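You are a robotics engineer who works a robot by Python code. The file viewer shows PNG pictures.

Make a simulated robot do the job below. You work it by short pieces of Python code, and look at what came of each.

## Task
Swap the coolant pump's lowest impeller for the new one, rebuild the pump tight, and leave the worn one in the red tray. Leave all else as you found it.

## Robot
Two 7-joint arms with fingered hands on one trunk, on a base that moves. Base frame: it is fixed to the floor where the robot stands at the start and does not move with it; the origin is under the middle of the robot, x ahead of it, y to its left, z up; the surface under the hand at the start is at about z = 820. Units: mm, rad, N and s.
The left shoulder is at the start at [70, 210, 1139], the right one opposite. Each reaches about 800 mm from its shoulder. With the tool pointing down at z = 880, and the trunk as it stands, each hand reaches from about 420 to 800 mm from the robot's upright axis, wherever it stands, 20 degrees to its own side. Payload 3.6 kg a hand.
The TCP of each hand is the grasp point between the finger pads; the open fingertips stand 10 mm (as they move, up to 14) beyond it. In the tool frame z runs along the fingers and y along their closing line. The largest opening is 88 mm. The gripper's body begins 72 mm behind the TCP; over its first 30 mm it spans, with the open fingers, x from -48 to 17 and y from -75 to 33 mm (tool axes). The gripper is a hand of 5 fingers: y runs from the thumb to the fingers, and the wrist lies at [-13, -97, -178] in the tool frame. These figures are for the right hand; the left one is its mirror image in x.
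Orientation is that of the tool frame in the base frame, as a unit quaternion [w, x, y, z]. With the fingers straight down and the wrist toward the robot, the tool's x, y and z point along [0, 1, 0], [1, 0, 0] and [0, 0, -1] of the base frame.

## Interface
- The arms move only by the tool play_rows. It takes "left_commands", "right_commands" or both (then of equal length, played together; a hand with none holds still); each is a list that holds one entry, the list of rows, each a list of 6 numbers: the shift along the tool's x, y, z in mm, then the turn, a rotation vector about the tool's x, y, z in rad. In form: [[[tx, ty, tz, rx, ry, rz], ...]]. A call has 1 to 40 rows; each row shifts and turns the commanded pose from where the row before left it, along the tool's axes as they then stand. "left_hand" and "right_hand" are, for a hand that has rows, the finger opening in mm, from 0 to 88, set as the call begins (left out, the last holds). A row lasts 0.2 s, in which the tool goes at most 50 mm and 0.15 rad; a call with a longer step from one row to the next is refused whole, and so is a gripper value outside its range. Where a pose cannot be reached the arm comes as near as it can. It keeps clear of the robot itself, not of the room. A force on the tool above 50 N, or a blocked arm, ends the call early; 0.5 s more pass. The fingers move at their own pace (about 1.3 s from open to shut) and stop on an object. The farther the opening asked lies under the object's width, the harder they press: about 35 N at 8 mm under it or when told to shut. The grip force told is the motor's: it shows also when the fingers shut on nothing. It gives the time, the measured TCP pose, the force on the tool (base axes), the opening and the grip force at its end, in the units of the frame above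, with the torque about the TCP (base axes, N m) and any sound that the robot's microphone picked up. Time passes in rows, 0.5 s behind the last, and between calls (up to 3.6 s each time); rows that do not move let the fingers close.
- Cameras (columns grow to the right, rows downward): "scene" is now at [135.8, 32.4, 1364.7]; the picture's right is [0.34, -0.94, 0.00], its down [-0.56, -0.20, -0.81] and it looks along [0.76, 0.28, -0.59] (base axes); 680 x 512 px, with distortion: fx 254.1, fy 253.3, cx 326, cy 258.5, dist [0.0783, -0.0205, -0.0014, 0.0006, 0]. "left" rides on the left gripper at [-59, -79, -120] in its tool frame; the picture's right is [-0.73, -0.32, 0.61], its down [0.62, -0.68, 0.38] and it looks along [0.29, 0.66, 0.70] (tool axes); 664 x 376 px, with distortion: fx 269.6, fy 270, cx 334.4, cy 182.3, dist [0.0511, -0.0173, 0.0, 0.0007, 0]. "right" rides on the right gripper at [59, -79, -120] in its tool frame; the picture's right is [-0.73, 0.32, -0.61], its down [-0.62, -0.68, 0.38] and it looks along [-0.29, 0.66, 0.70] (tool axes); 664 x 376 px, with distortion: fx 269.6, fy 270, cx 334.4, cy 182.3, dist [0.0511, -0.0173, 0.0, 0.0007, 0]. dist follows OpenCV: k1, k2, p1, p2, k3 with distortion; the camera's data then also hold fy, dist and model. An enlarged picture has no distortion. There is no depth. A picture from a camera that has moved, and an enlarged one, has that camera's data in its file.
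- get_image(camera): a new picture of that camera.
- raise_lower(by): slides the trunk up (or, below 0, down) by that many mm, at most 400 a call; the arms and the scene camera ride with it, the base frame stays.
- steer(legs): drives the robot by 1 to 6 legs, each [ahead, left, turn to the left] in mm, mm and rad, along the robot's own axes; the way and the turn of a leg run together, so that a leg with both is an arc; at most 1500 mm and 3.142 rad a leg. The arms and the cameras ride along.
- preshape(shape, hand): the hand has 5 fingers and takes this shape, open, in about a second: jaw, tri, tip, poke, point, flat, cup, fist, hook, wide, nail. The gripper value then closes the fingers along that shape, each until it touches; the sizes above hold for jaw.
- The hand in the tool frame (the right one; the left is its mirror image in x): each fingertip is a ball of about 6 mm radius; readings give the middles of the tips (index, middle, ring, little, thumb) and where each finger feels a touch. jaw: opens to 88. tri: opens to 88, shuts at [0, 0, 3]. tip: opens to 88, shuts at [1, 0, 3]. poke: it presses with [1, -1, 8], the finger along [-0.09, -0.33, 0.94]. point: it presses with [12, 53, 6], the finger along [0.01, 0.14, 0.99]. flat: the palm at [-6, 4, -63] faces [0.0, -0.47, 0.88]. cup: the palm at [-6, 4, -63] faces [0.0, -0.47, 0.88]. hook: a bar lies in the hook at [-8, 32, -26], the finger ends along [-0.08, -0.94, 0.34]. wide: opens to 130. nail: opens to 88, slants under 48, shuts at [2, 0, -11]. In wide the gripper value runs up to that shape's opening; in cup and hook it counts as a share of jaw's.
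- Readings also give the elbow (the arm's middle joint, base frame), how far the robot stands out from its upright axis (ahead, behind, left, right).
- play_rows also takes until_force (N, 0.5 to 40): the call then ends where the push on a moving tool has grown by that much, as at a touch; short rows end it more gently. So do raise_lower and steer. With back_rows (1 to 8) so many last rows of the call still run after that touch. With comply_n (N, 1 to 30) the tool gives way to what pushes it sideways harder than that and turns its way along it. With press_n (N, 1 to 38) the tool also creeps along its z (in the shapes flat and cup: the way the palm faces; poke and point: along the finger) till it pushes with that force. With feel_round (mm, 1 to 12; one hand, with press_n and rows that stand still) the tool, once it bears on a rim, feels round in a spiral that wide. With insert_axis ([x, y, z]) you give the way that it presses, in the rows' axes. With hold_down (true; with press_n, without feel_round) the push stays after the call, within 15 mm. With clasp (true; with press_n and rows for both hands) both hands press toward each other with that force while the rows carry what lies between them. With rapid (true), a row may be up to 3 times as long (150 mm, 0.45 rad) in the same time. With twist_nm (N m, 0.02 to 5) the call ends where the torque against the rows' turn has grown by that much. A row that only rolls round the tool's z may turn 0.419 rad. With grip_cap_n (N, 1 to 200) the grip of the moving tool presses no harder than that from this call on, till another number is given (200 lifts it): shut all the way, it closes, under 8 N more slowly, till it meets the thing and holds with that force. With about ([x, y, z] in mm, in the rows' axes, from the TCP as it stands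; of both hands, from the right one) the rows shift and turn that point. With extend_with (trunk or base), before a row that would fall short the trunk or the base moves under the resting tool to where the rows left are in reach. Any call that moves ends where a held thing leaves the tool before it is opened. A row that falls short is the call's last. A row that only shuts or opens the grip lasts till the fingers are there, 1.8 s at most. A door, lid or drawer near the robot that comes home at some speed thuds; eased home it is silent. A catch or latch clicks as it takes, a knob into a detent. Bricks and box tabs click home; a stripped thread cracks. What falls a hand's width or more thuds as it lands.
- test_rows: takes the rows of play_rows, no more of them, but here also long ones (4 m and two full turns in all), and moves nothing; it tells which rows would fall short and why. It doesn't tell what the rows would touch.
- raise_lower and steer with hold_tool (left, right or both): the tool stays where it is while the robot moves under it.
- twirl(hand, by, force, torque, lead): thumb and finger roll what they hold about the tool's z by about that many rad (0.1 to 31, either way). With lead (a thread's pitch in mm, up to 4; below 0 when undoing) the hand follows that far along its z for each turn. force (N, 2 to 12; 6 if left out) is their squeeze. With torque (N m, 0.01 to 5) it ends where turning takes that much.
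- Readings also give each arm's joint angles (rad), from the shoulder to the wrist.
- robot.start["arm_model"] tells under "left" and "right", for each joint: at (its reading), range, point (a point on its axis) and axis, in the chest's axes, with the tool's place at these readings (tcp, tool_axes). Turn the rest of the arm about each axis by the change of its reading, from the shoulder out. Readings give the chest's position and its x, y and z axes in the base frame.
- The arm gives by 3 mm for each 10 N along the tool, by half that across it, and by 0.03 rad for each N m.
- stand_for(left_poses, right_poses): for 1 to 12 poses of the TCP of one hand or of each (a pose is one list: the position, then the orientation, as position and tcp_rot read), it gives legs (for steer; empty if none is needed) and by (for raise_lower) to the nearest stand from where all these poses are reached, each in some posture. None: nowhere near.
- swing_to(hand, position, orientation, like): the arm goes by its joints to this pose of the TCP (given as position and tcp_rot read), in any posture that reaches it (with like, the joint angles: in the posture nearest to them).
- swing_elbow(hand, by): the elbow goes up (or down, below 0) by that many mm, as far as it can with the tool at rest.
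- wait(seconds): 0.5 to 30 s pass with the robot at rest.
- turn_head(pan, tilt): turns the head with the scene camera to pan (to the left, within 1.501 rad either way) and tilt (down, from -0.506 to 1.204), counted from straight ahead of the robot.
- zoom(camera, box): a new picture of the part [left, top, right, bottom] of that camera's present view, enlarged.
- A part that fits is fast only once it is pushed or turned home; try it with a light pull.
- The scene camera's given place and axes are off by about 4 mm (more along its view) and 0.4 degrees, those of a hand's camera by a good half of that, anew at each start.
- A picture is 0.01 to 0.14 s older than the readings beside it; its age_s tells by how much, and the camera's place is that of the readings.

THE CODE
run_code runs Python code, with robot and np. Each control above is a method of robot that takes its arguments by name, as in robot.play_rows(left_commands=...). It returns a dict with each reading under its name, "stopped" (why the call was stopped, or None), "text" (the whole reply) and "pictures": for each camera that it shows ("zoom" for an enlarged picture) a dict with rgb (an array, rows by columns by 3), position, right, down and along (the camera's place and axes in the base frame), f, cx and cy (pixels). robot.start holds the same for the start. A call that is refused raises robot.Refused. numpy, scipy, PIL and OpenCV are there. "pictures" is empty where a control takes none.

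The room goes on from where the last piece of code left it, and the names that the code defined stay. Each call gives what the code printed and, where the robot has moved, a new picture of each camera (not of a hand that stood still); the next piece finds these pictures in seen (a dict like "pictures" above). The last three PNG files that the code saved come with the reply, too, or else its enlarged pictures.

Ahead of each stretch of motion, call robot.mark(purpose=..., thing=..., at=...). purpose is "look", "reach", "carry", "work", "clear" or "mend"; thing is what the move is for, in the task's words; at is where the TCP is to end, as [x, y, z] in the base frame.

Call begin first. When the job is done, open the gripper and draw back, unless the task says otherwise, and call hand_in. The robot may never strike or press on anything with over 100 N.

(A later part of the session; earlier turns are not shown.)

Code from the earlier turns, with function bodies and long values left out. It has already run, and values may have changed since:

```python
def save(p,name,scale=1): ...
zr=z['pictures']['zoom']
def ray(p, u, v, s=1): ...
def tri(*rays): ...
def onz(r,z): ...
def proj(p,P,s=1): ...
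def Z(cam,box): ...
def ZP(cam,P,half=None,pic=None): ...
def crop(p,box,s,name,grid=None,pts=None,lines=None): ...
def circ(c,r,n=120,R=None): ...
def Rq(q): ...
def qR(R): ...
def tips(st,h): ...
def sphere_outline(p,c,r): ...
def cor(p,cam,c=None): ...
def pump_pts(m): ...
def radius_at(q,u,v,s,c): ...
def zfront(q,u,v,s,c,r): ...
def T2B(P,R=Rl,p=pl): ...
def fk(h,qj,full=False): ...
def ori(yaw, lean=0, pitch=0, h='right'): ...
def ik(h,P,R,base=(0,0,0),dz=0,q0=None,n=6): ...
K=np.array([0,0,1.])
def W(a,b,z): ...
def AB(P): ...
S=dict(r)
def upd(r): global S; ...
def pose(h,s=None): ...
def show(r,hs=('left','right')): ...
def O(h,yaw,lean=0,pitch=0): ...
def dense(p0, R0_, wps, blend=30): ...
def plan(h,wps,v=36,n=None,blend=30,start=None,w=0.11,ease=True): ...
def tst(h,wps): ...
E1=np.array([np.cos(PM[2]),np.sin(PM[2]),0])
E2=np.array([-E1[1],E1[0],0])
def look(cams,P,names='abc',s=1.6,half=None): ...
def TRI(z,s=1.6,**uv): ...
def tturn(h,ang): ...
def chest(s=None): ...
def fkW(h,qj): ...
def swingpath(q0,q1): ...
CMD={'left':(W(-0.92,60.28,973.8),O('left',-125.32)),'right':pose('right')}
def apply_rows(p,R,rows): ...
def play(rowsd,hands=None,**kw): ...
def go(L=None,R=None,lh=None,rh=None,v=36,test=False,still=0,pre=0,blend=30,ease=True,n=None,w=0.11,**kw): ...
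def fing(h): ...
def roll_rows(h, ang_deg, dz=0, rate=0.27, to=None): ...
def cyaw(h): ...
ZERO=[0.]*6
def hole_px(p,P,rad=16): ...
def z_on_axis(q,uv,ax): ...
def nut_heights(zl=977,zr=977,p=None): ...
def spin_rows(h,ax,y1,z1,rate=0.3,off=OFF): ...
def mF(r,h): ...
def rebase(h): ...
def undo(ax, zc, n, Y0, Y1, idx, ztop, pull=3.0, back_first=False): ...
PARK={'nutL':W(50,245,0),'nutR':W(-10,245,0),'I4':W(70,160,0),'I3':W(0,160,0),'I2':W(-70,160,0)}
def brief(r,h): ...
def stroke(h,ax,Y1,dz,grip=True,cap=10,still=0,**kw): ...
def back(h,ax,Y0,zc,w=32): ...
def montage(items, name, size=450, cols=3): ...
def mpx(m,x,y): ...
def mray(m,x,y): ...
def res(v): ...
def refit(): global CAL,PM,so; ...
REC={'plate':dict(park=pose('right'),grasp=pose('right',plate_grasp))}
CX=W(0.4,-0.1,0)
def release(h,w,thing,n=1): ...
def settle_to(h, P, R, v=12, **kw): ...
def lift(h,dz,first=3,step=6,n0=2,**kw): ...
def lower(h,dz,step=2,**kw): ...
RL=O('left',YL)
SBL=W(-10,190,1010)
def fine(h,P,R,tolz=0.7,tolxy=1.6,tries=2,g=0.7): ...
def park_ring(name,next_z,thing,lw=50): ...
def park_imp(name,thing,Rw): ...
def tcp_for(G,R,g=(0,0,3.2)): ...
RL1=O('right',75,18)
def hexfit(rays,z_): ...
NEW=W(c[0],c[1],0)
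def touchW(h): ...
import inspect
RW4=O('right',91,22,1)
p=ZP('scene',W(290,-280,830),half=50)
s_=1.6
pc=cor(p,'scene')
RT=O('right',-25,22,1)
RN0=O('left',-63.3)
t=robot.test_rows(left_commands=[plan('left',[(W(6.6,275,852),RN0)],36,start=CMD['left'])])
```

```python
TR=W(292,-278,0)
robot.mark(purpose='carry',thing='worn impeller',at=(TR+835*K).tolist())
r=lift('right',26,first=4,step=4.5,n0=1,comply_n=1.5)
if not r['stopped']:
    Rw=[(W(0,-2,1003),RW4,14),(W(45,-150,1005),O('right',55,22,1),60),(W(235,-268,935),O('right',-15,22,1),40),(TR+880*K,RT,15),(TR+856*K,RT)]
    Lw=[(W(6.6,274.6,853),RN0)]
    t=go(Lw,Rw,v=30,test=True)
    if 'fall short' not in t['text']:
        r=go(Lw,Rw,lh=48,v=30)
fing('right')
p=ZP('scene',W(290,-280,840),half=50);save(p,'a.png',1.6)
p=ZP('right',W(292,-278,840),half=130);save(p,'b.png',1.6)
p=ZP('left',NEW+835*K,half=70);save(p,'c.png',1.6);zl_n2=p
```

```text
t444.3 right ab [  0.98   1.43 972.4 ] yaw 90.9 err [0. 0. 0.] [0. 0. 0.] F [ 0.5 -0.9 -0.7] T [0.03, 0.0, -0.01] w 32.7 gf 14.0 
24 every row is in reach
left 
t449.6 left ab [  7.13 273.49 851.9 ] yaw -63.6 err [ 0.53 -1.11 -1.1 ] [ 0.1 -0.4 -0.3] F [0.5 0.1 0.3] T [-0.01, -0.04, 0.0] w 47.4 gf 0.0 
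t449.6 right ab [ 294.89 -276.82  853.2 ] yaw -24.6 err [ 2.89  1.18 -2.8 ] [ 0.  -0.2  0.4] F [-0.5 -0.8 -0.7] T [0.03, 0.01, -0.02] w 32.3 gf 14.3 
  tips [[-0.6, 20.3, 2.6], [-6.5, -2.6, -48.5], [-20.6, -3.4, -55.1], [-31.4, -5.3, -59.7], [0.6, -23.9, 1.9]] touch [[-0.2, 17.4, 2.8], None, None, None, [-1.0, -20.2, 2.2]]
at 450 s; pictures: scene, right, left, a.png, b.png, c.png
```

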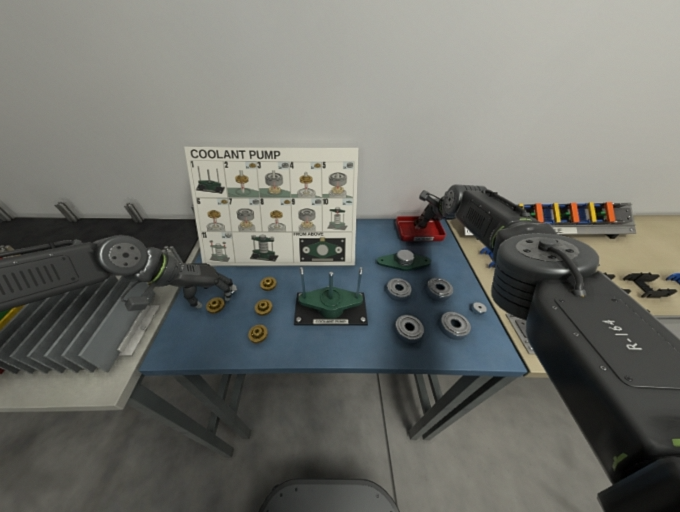

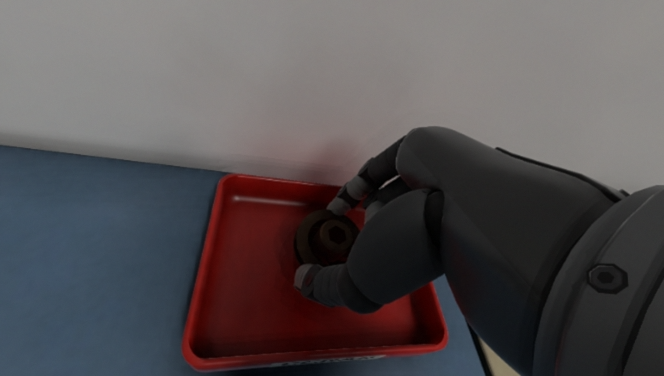

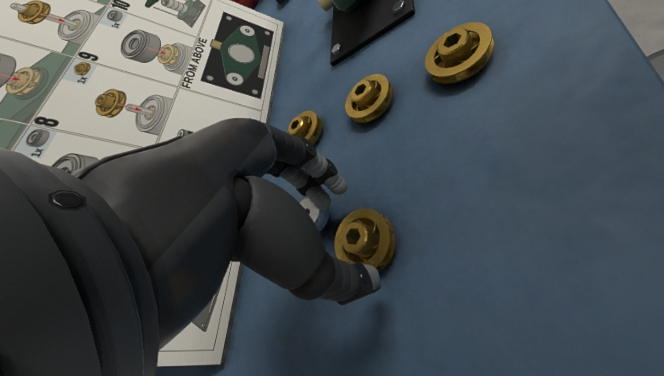

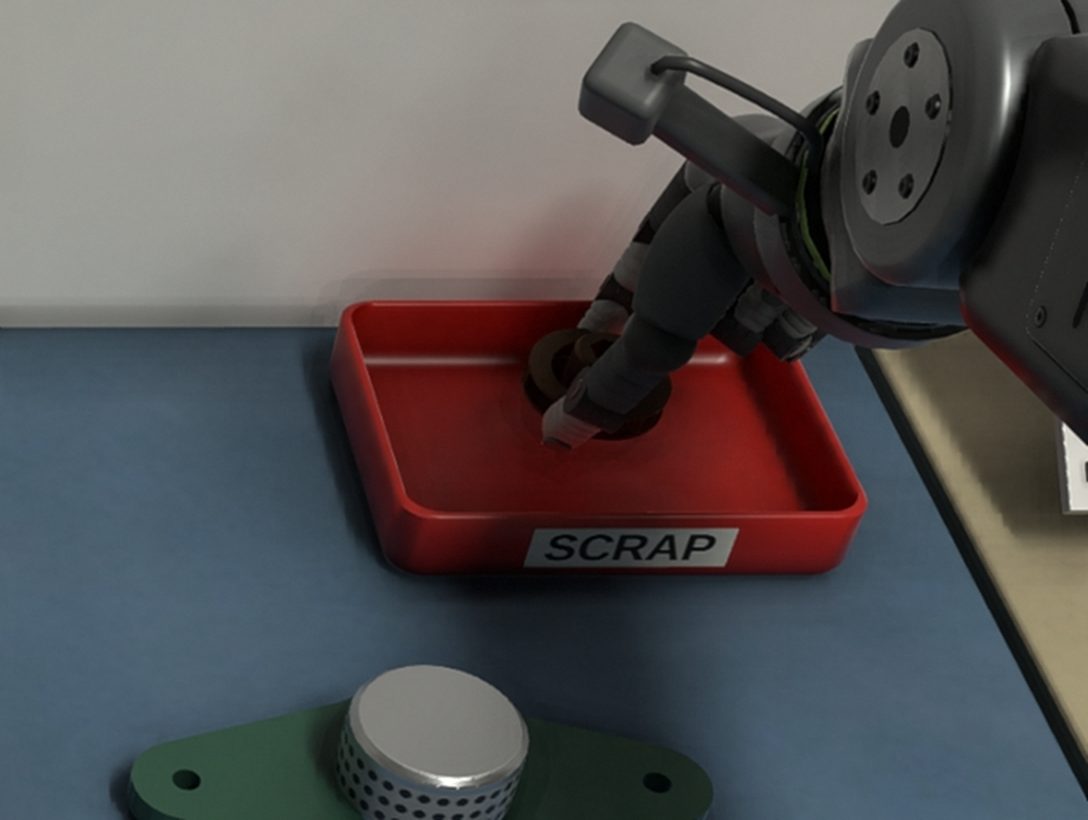

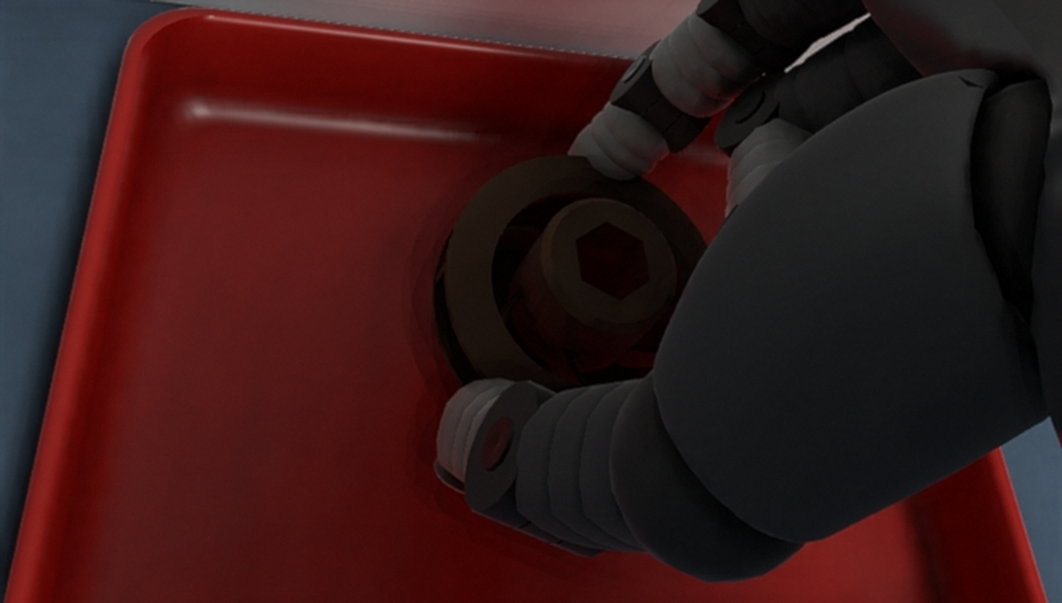

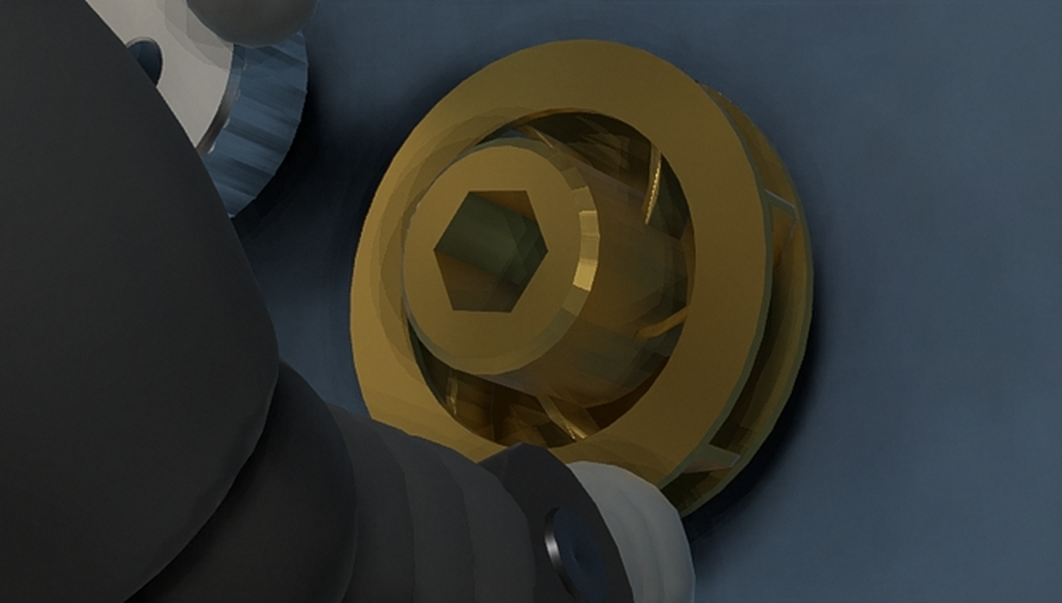

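```python
pc=cor(zl_n2,'left')
for z_ in (840,842): print(hexfit([ray(pc,*u,1.6) for u in [(469,191),(525,190),(548,251),(514,312),(454,310),(434,251)]],z_))
CMD['right']=(CMD['right'][0],RT)
go(R=[(CMD['right'][0]-9*K-2*E1,RT)],n=1)
r=lower('right',22,step=2.5,until_force=2.5)
if r['stopped']:
    release('right',46,'worn impeller')
fing('right')
p=ZP('scene',W(290,-280,840),half=50);save(p,'a.png',1.6)
p=ZP('right',W(292,-278,840),half=130);save(p,'b.png',1.6)
```

```text
(array([  8.12, 273.14, 840.  ]), np.float64(-7.825075436306826), np.float64(5.678250744157726))
(array([  6.77, 273.82, 842.  ]), np.float64(-7.825075436307021), np.float64(5.594555563434223))
t450.4 right ab [ 292.83 -277.72  845.7 ] yaw -25.2 err [ 2.83  0.28 -1.3 ] [ 0.1 -0.1 -0.2] F [ 0.2  0.5 -0.4] T [0.01, 0.0, 0.0] w 32.3 gf 14.3 
t452.4 right ab [ 290.39 -278.47  834.3 ] yaw -25.2 err [0. 0. 0.] [0. 0. 0.] F [ 0.1 -0.5 -0.1] T [-0.01, -0.02, 0.02] w 32.1 gf 14.0 ["stopped in row 8 (right hand): the force on the tool changed by as much as was asked; the commanded pose now lies on the row's line, as far along as t"]
t454.1 right ab [ 290.41 -278.37  834.3 ] yaw -25.1 err [0.01 0.1  0.  ] [-0.1 -0.1  0.1] F [-0.   0.2 -0.1] T [0.01, 0.04, -0.01] w 45.8 gf 0.0 
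  tips [[-0.2, 28.5, 3.0], [-6.9, -3.2, -40.7], [-21.2, -5.5, -47.1], [-30.3, -6.1, -52.2], [0.6, -30.2, 2.5]] touch [None, None, None, None, [-5.7, -33.3, 9.4]]
at 454 s; pictures: scene, right, a.png, b.png
```

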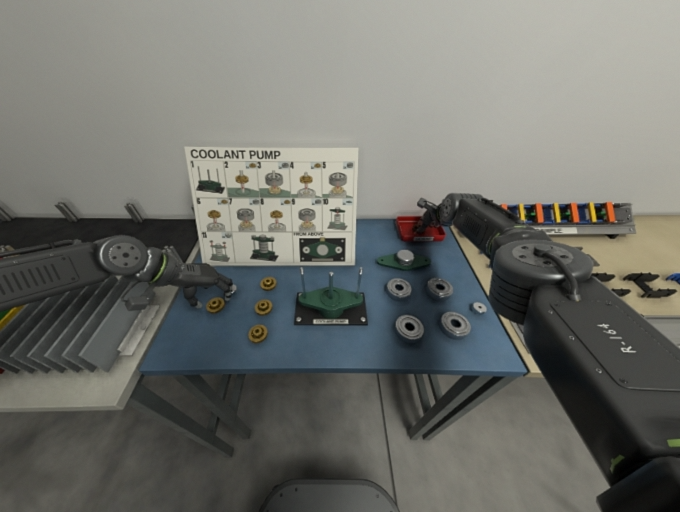

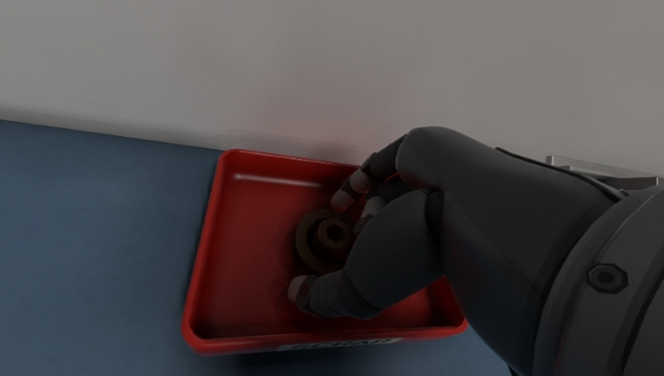

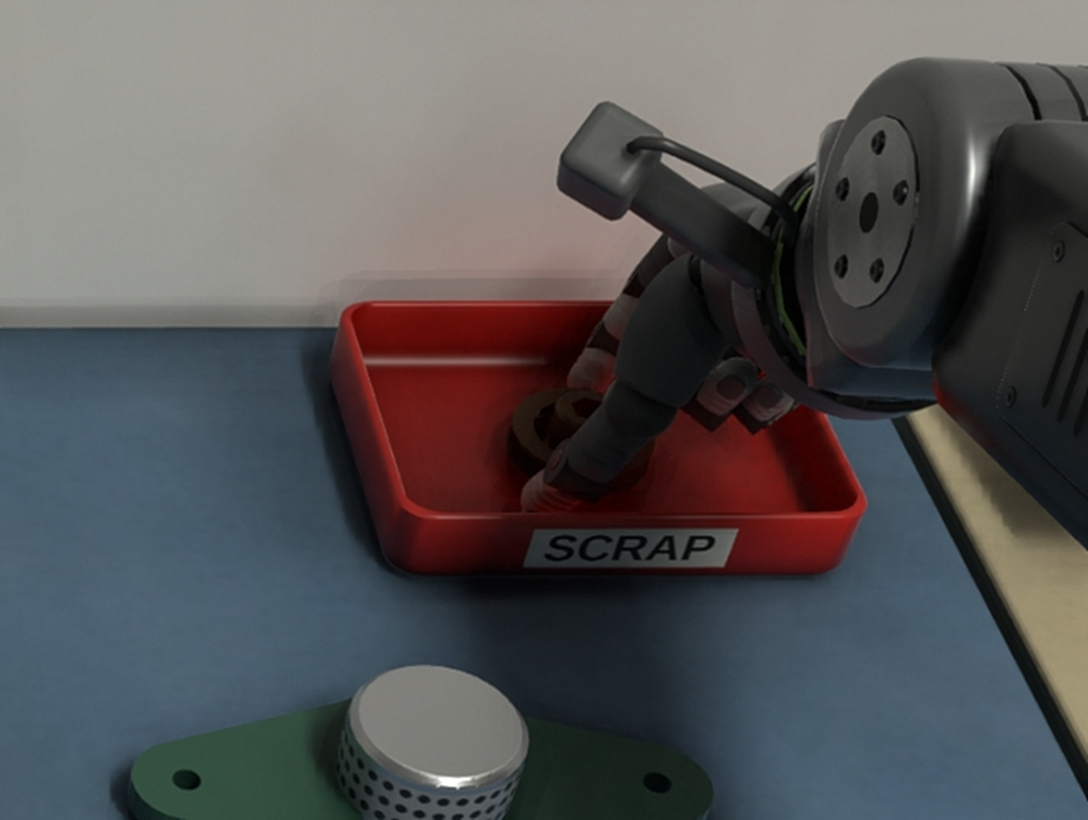

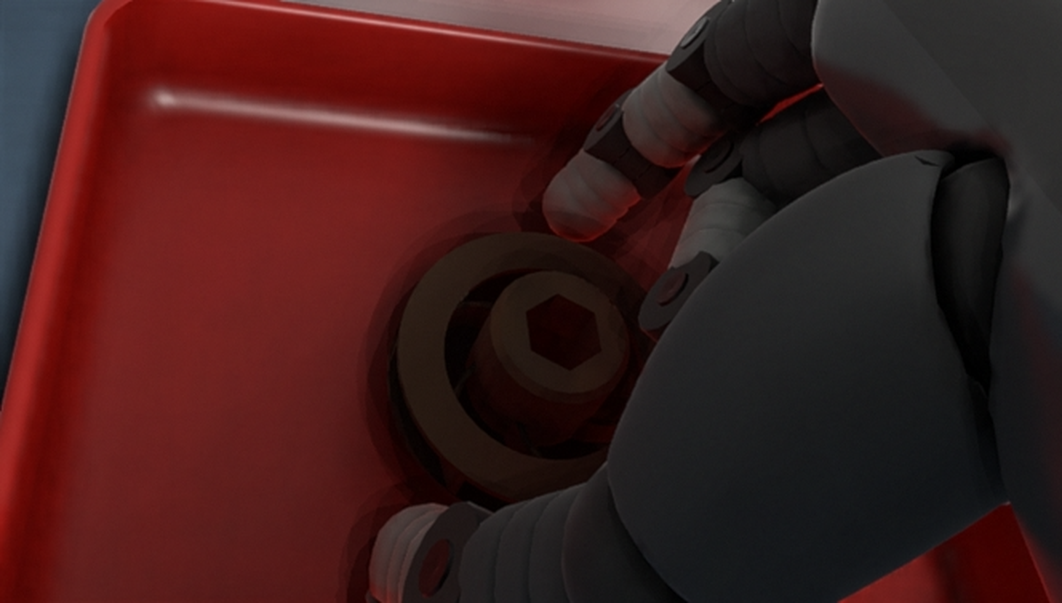

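```python
robot.mark(purpose='reach',thing='new impeller',at=W(6.8,273.8,831).tolist())
P1=REC['R1']['park'][0]
CMD['right']=(CMD['right'][0],RT)
Rw=[(CMD['right'][0]+55*K,RT,20),(W(170,-262,935),O('right',15,20),60),(P1+75*K+30*E1,O('right',68,18),30),(P1+45*K,RL1)]
Lw=[(CMD['left'][0]-18*K,RN0)]
t=go(Lw,Rw,v=36,test=True)
if 'fall short' not in t['text']:
    r=go(Lw,Rw,v=36)
    r=upd(robot.preshape(shape='tri',hand='right'))
    r=lower('left',7,step=1.5,until_force=1.5)
    fing('left')
    p=ZP('left',NEW+835*K,half=90);save(p,'a.png',1.6);zl_n3=p
    p=ZP('right',P1-5*K,half=130);save(p,'b.png',1.6)
```

```text
20 every row is in reach
left 
t458.8 left ab [  5.81 272.78 833.4 ] yaw -63.4 err [-0.79 -1.82 -1.6 ] [ 0.3 -0.3 -0.2] F [ 0.7  0.6 -0.5] T [0.0, 0.0, 0.01] w 47.4 gf 0.1 
t458.8 right ab [ -57.19 -173.92  885.3 ] yaw 75.0 err [-0.74 -0.9  -0.1 ] [ 0.1 -0.3  0. ] F [ 0.7  0.8 -0.1] T [-0.03, -0.01, 0.0] w 46.1 gf 0.0 
t461.2 left ab [  6.92 273.42 830.8 ] yaw -63.4 err [0. 0. 0.] [0. 0. 0.] F [-0.4  0.7  0.5] T [0.01, 0.0, -0.02] w 47.3 gf 0.0 ["stopped in row 5 (left hand): the force on the tool changed by as much as was asked; the commanded pose now lies on the row's line, as far along as th"]
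  tips [[-7.1, 29.9, 2.8], [6.7, 30.1, 2.8], [20.4, -6.3, -45.8], [29.8, -6.5, -51.6], [-0.6, -30.5, 2.9]] touch None
at 461 s; pictures: scene, right, left, a.png, b.png
```

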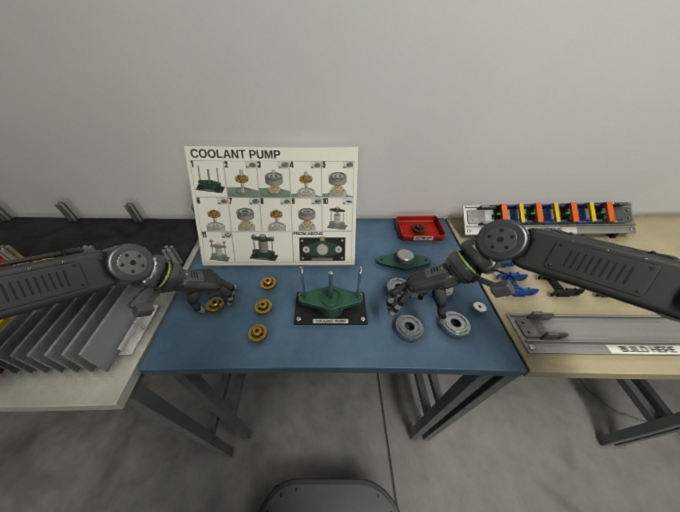

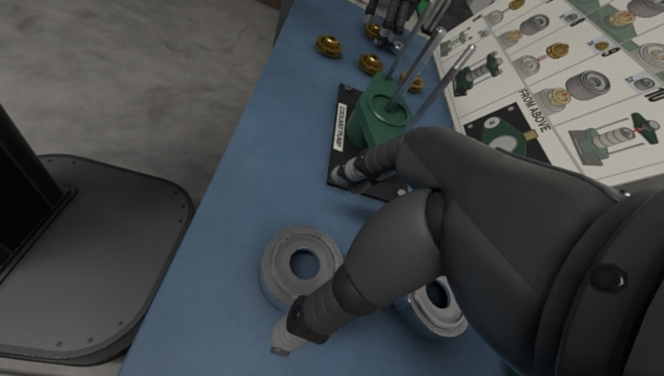

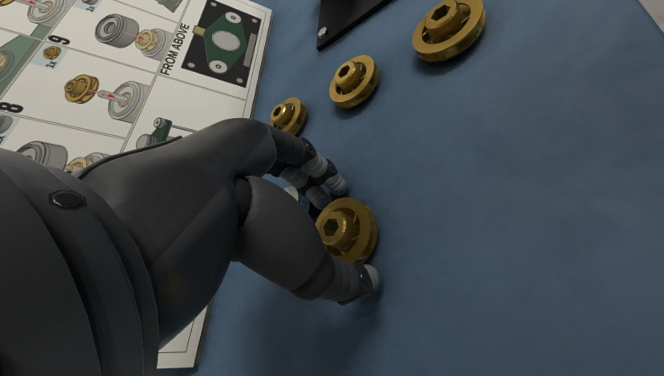

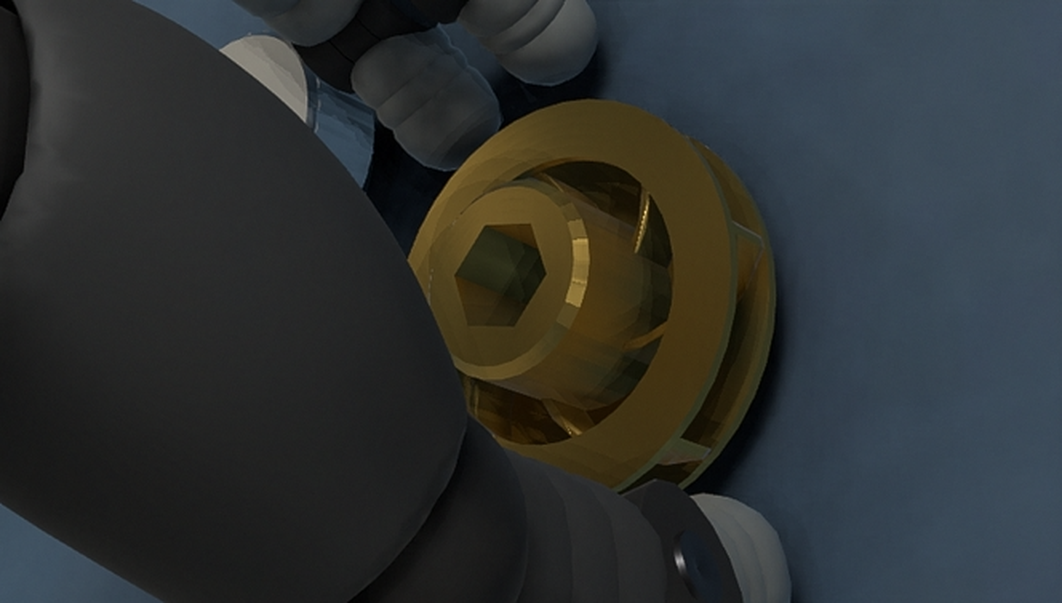

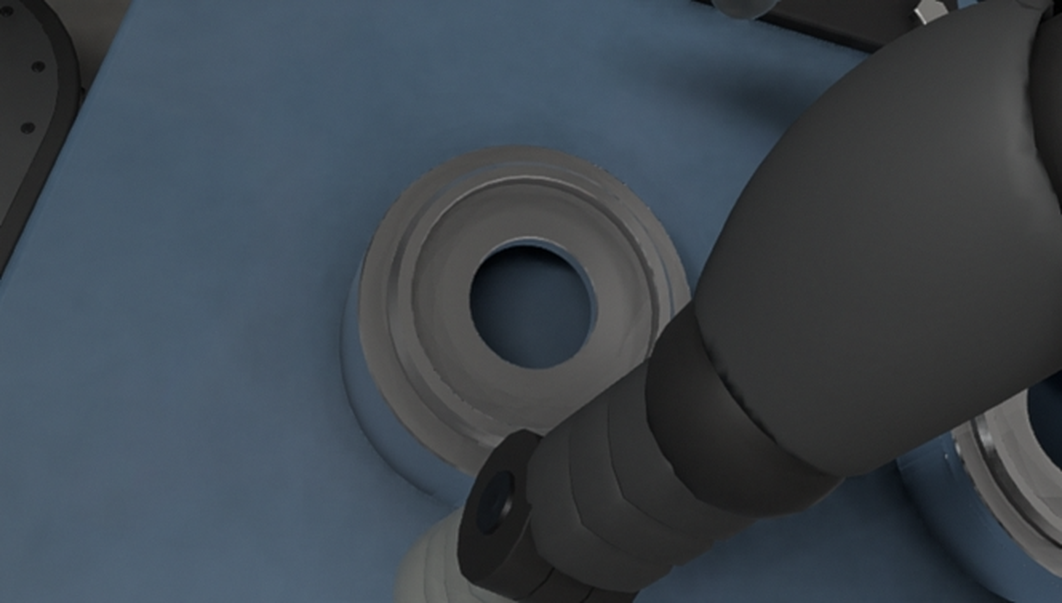

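```python
CMD['left']=(pose('left')[0]+0.3*K,RN0)
r=play({'left':[ZERO]*2},{'left':0},grip_cap_n=16)
fing('left');REC['new']={'grasp':pose('left')}
rebase('left')
robot.mark(purpose='carry',thing='new impeller',at=(CX+895*K).tolist())
Lw=[(CMD['left'][0]+50*K,RN0,25),(W(3,190,985),RL,60),(W(0.5,60,1003),RL,30),(W(0.5,0,1000),RL,14),(W(0.5,0,974),RL)]
t=go(L=Lw,v=28,test=True)
if 'fall short' not in t['text'] and S['left_grip_width']>28:
    r=lift('left',12,first=3,step=6,n0=2)
    fing('left')
    p=ZP('left',pose('left')[0]+8*K,half=55);save(p,'a.png',1.6);zl_n4=p
```

```text
t462.6 left ab [  6.93 273.52 830.6 ] yaw -63.4 err [ 0.01  0.1  -0.5 ] [ 0.3 -0.1 -0.2] F [-0.4  0.2  0.1] T [0.01, -0.01, 0.01] w 31.1 gf 16.3 
  tips [[-7.0, 20.8, 2.9], [6.5, 22.5, 3.1], [21.1, -6.8, -49.8], [29.8, -7.4, -54.8], [0.2, -23.1, 2.0]] touch [[-6.0, 16.2, 2.9], [7.0, 18.7, 3.4], None, None, [0.2, -18.7, 2.2]]
16 every row is in reach
left 
t463.8 left ab [  6.67 273.15 841.3 ] yaw -63.4 err [-0.26 -0.37 -1.3 ] [ 0.3 -0.3 -0.2] F [-0.   1.1 -0.9] T [0.0, 0.01, -0.03] w 29.5 gf 16.0 
  tips [[-7.1, 20.9, 2.2], [6.5, 22.5, 3.1], [20.3, -5.2, -54.4], [31.1, -5.0, -59.7], [-0.1, -23.0, 2.6]] touch [[-5.6, 18.0, 3.0], [6.9, 19.6, 2.6], None, None, [0.8, -19.1, 2.5]]
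at 464 s; pictures: scene, left, a.png
```

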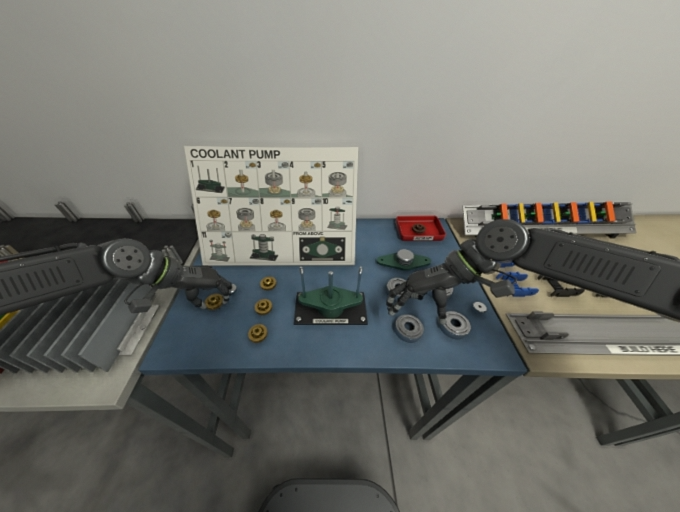

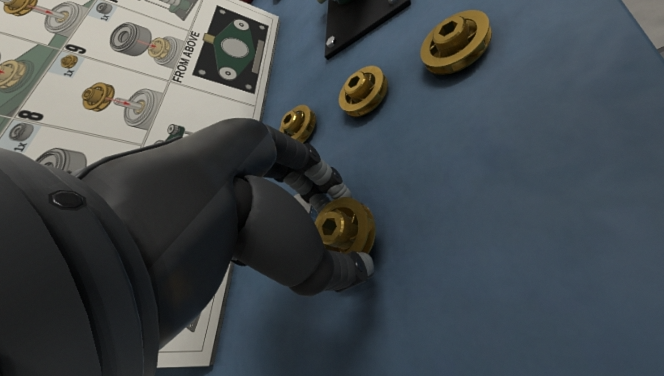

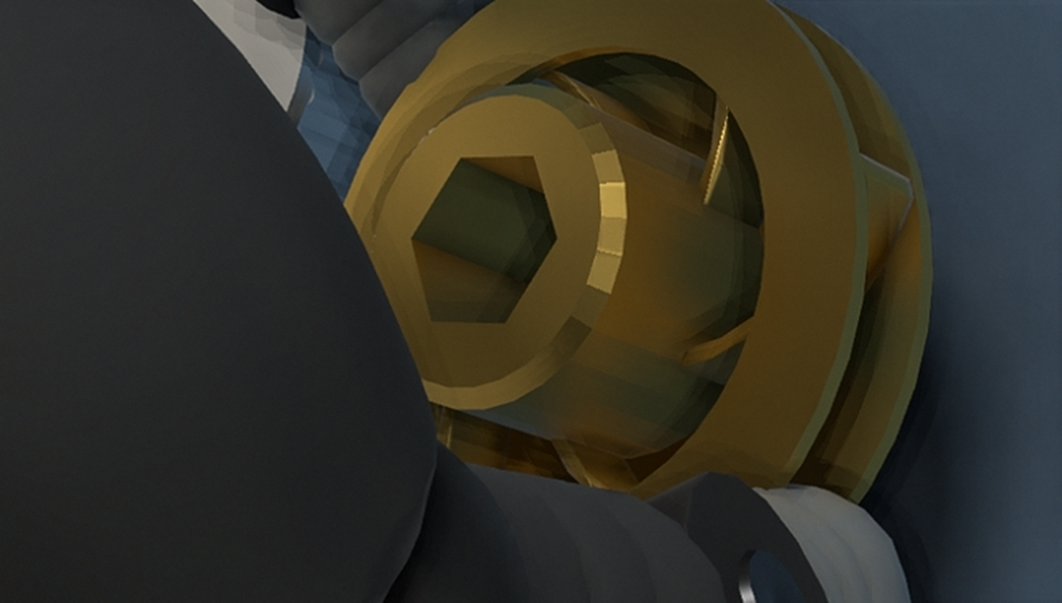

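```python
pc=cor(zl_n4,'left');zt_=pose('left')[0][2]
for dz in (10.5,11.5,12.5): print(hexfit([ray(pc,*u,1.6) for u in [(461,158),(532,156),(557,238),(506,323),(431,321),(411,238)]],zt_+dz),AB(pose('left')[0]))
RI=O('left',-55.6)
Lw=[(CMD['left'][0]+40*K,RN0,25),(W(3,190,985),RI,60),(W(0.5,60,1003),RI,30),(W(0.5,0,1000),RI,14),(W(0.5,0,973),RI)]
r=go(L=Lw,v=28)
fing('left')
def three(P,hs=24,hl=55,hr=30):
    z={'scene':ZP('scene',P,half=hs),'left':ZP('left',P+8*K,half=hl),'right':ZP('right',P,half=hr)}
    for c,n in zip(z,'abc'): save(z[c],n+'.png',1.6)
    return z
z3=three(W(0.4,0,964))
```

```text
(array([  9.71, 271.65, 851.8 ]), np.float64(-9.344155137153727), np.float64(5.648048531348973)) [  6.67 273.15 841.3 ]
(array([  8.89, 272.06, 852.8 ]), np.float64(-9.344155137153546), np.float64(5.598410824100697)) [  6.67 273.15 841.3 ]
(array([  8.07, 272.47, 853.8 ]), np.float64(-9.344155137153772), np.float64(5.548773116852355)) [  6.67 273.15 841.3 ]
t468.0 left ab [ -2.33   0.3  971.2 ] yaw -55.9 err [-2.83  0.3  -1.8 ] [ 0.3 -0.2 -0.3] F [-0.2 -0.4 -0.9] T [0.0, -0.01, 0.02] w 29.2 gf 15.8 
  tips [[-8.5, 19.9, 2.6], [7.8, 22.2, 3.9], [21.3, -3.8, -55.7], [31.1, -5.0, -59.7], [-0.1, -23.0, 2.6]] touch [[-6.4, 17.9, 3.1], [6.8, 18.8, 3.6], None, None, [0.5, -19.0, 3.2]]
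at 468 s; pictures: scene, left, a.png, b.png, c.png
```

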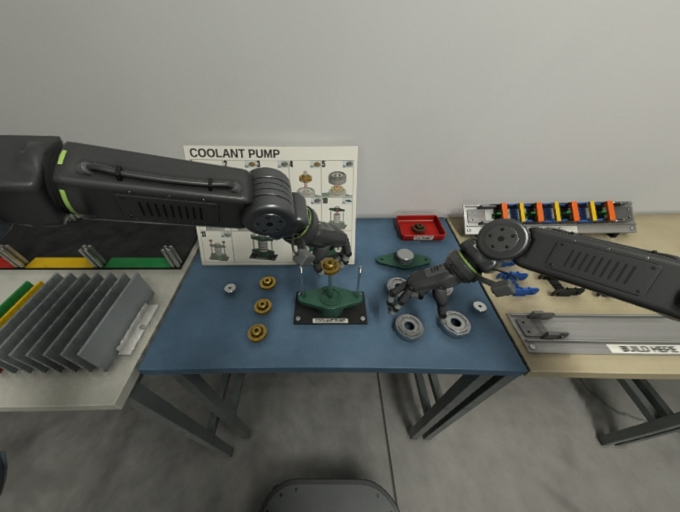

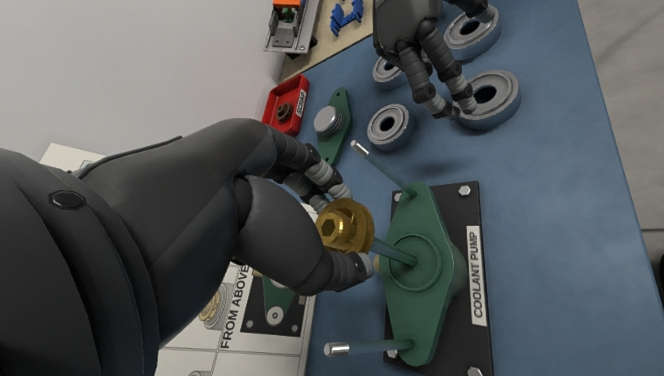

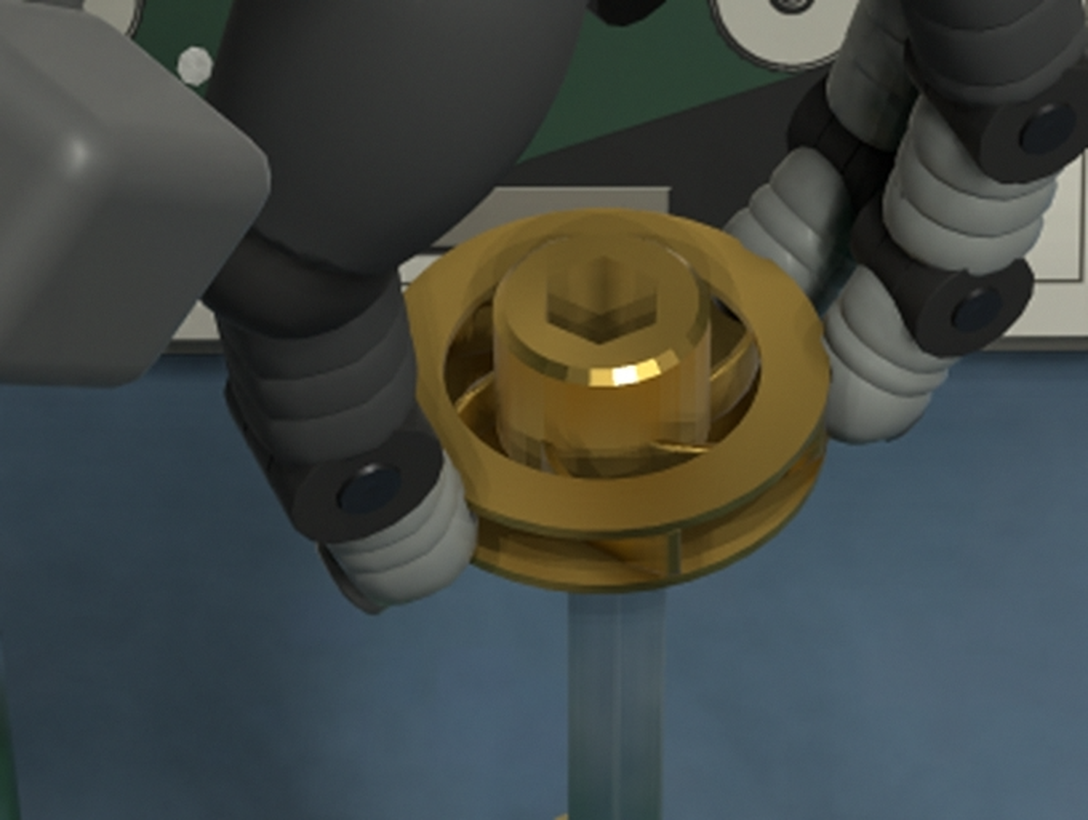

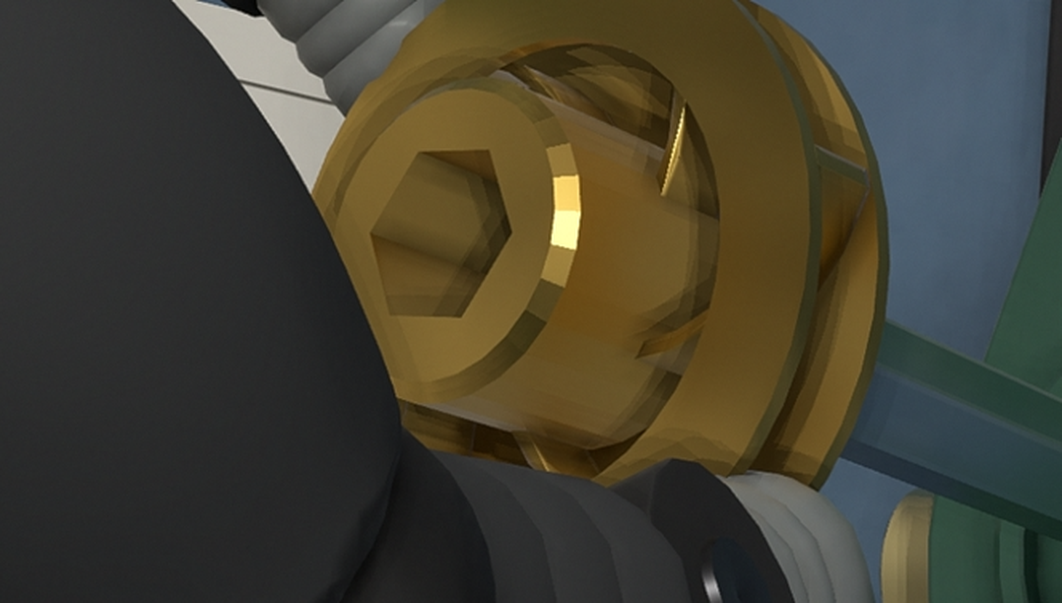

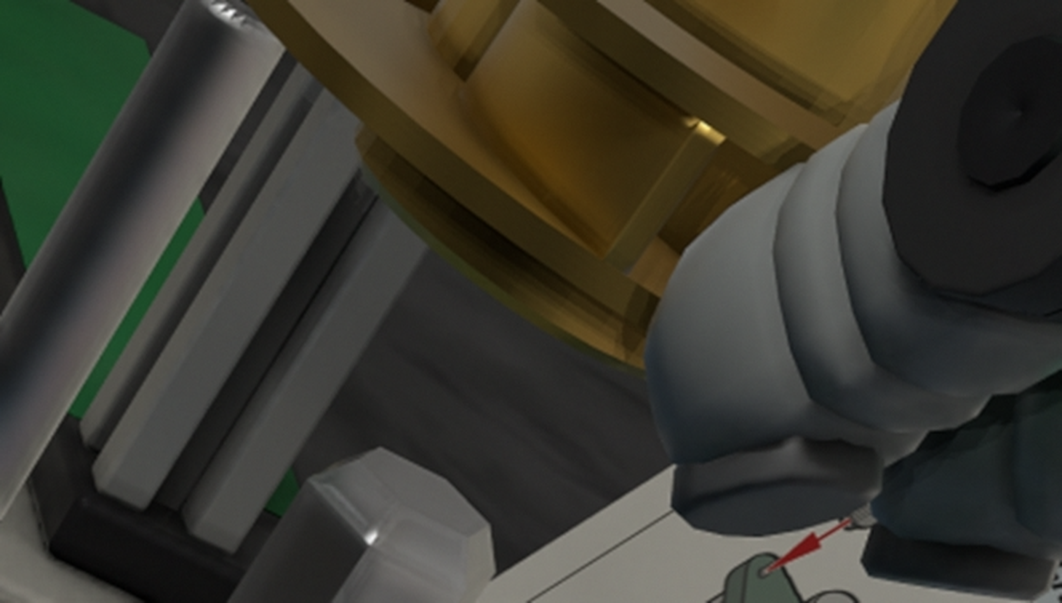

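```python
def edge_plane(p,e1,e2,s=1.6):
    # mid-plane through the camera between two silhouette edges (each two pixels)
    ns=[]
    for e in (e1,e2):
        o,d1=ray(p,*e[0],s);_,d2=ray(p,*e[1],s);n=np.cross(d1,d2);ns.append(n/np.linalg.norm(n))
    if ns[0]@ns[1]<0: ns[1]=-ns[1]
    n=ns[0]+ns[1];return o,n/np.linalg.norm(n)
def axis_from(planes,z):
    A=np.array([n[:2] for o,n in planes]);b=np.array([n@o-n[2]*z for o,n in planes])
    x=np.linalg.lstsq(A,b,rcond=None)[0];return np.r_[x,z],A@x-b
C={c:cor(z3[c],c) for c in z3}
ps=edge_plane(C['scene'],[(568,600),(568,819)],[(665,600),(662,819)])
pl_=edge_plane(C['left'],[(888,320),(1062,390)],[(845,453),(1062,540)])
for z_ in (945,925): print('shaft',AB(axis_from([ps,pl_],z_)[0]))
print('nz',ps[1][2],pl_[1][2])
print('hex top',TRI(z3,scene=(602,300),left=(440.5,233.5)))
print(hexfit([ray(C['left'],*u,1.6) for u in [(420,152),(489,150),(512,233),(461,317),(390,315),(371,234)]],983))
print(hexfit([ray(C['scene'],*u,1.6) for u in [(547,278),(605,256),(657,280),(657,321),(600,344),(547,318)]],983))
print('shaft top by right cam',AB(onz(ray(C['right'],420,492,1.6),954.7)), AB(C['right']['position']))
zr=ZP('right',W(0.4,0,958),half=50);save(zr,'a.png',1.6)
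```

```text
Traceback (most recent call last):
  File "code101", line 14, in <module>
    for z_ in (945,925): print('shaft',AB(axis_from([ps,pl_],z_)[0]))
                                       ~~^^^^^^^^^^^^^^^^^^^^^^^^^^^
  File "code12", line 6, in AB
    def AB(P): d=np.array(P)-C; return np.array([d@E1,d@E2,P[2]])
                 ~~~~~~~~~~~^~
TypeError: unsupported operand type(s) for -: 'float' and 'dict'
at 468 s; pictures: none, as the robot has not moved
```

```python
CC=C
C=TR-292*E1+278*E2
print(C,AB(CX),AB(PARK['I3']),AB(SBL))
for z_ in (945,925): print('shaft',AB(axis_from([ps,pl_],z_)[0]))
print('nz',ps[1][2],pl_[1][2])
print('hex top',TRI(z3,scene=(602,300),left=(440.5,233.5)))
print(hexfit([ray(CC['left'],*u,1.6) for u in [(420,152),(489,150),(512,233),(461,317),(390,315),(371,234)]],983))
print(hexfit([ray(CC['scene'],*u,1.6) for u in [(547,278),(605,256),(657,280),(657,321),(600,344),(547,318)]],983))
print('shaft top by right cam',AB(onz(ray(CC['right'],420,492,1.6),954.7)), AB(CC['right']['position']))
zr=ZP('right',W(0.4,0,958),half=50);save(zr,'a.png',1.6)
```

```text
[596.54 172.45   0.  ] [ 0.4 -0.1  0. ] [ -0. 160.   0.] [ -10.  190. 1010.]
shaft [ -1.09  -0.32 945.  ]
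shaft [ -1.73  -0.33 925.  ]
nz -0.0008867451491365513 -0.010463787781822586
hex top (array([ -1.19,   1.16, 984.19]), array([0.1, 0.1]))
(array([ -0.22,   0.81, 983.  ]), np.float64(-1.8221826875335105), np.float64(5.462698882941467))
(array([  0.16,   1.11, 983.  ]), np.float64(-1.7630625149511243), np.float64(5.315561640163328))
shaft top by right cam [ -0.64  -4.46 954.7 ] [ -96.39 -243.04 1018.85]
at 468 s; pictures: a.png
```

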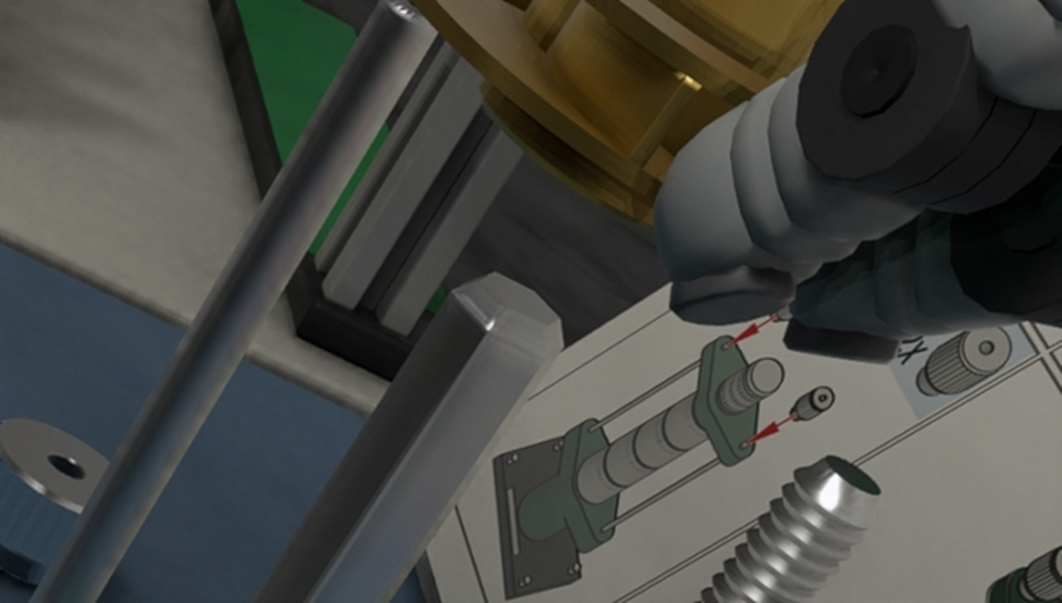

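```python
def imp_lines(c,R=None):
    R=np.eye(3) if R is None else R
    return [(circ(c+R@(dz*K),r_,240,R),col) for dz,r_,col in [(0,8.6,'red'),(-7.8,20,'red'),(-14.6,20,'cyan'),(-20,13,'lime')]]
def shaft_lines(a=0.4,b=-0.1,ang=-0.5,z0=900,z1=953):
    return [(np.array([W(a+5.196*np.cos(t_),b+5.196*np.sin(t_),z_) for z_ in np.linspace(z0,z1,80)]),'yellow') for t_ in np.radians(ang+60*np.arange(6))]
c_=W(-1.19,1.16,984.19)
Ls=imp_lines(c_)+shaft_lines()
zl_=cor(ZP('left',W(0,0,968),half=70),'left')
for nm,p_ in zip('abc',[CC['scene'],zl_,cor(zr,'right')]):
    H_,W_=p_['rgb'].shape[:2];crop(p_,(0,0,W_,H_),1.6,nm+'.png',lines=Ls)
```

```text
at 468 s; pictures: a.png, b.png, c.png
```

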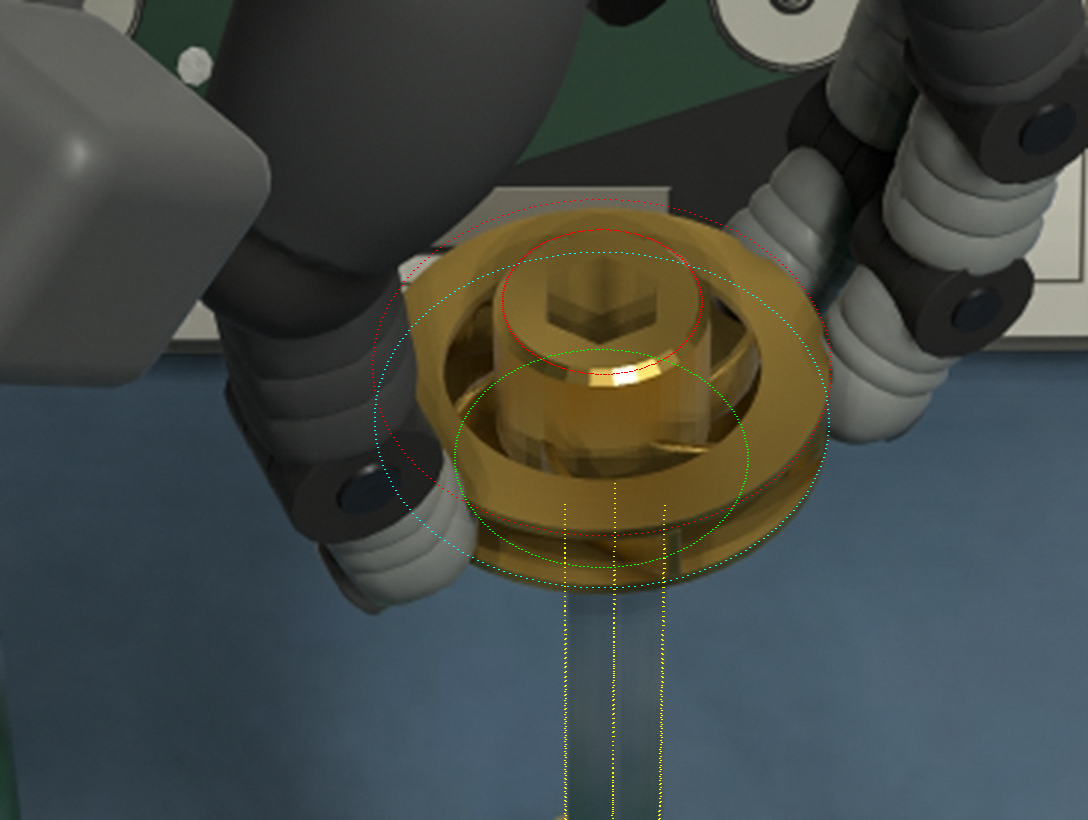

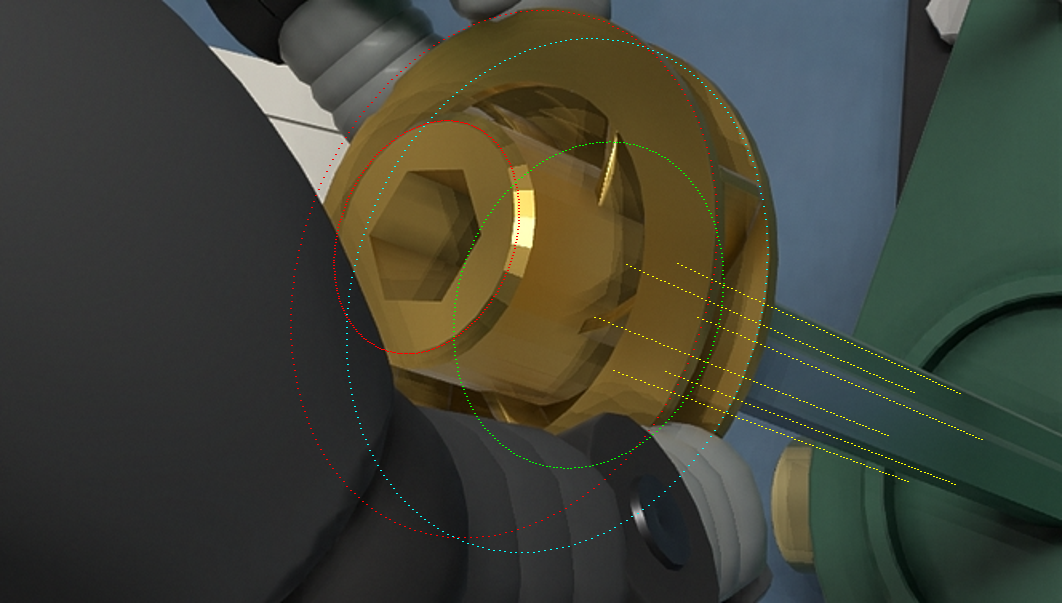

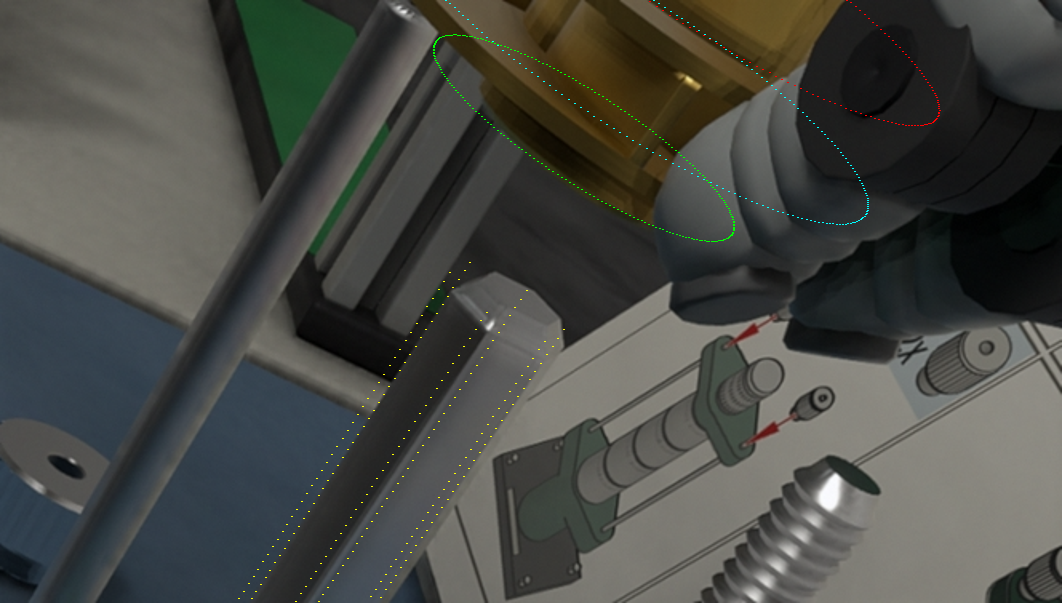

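```python
tgt=W(-1.33,-1.1,965.5);RI=O('left',-54.3)
go(L=[(CMD['left'][0]+0.3*E1-1.2*E2-5.5*K,RI)],n=3)
print('off',AB(pose('left')[0])-AB(tgt))
zs_=ZP('scene',W(0.4,0,958),half=24);save(zs_,'a.png',1.6)
zr=ZP('right',W(0.4,0,958),half=50);save(zr,'b.png',1.6)
```

```text
t469.0 left ab [ -1.56  -1.33 965.7 ] yaw -54.8 err [-2.36 -0.13 -1.8 ] [ 0.3 -0.1 -0.5] F [-0.6  0.1 -1.5] T [0.02, -0.03, 0.01] w 29.2 gf 15.8 
off [-0.23 -0.23  0.2 ]
at 469 s; pictures: scene, left, a.png, b.png
```

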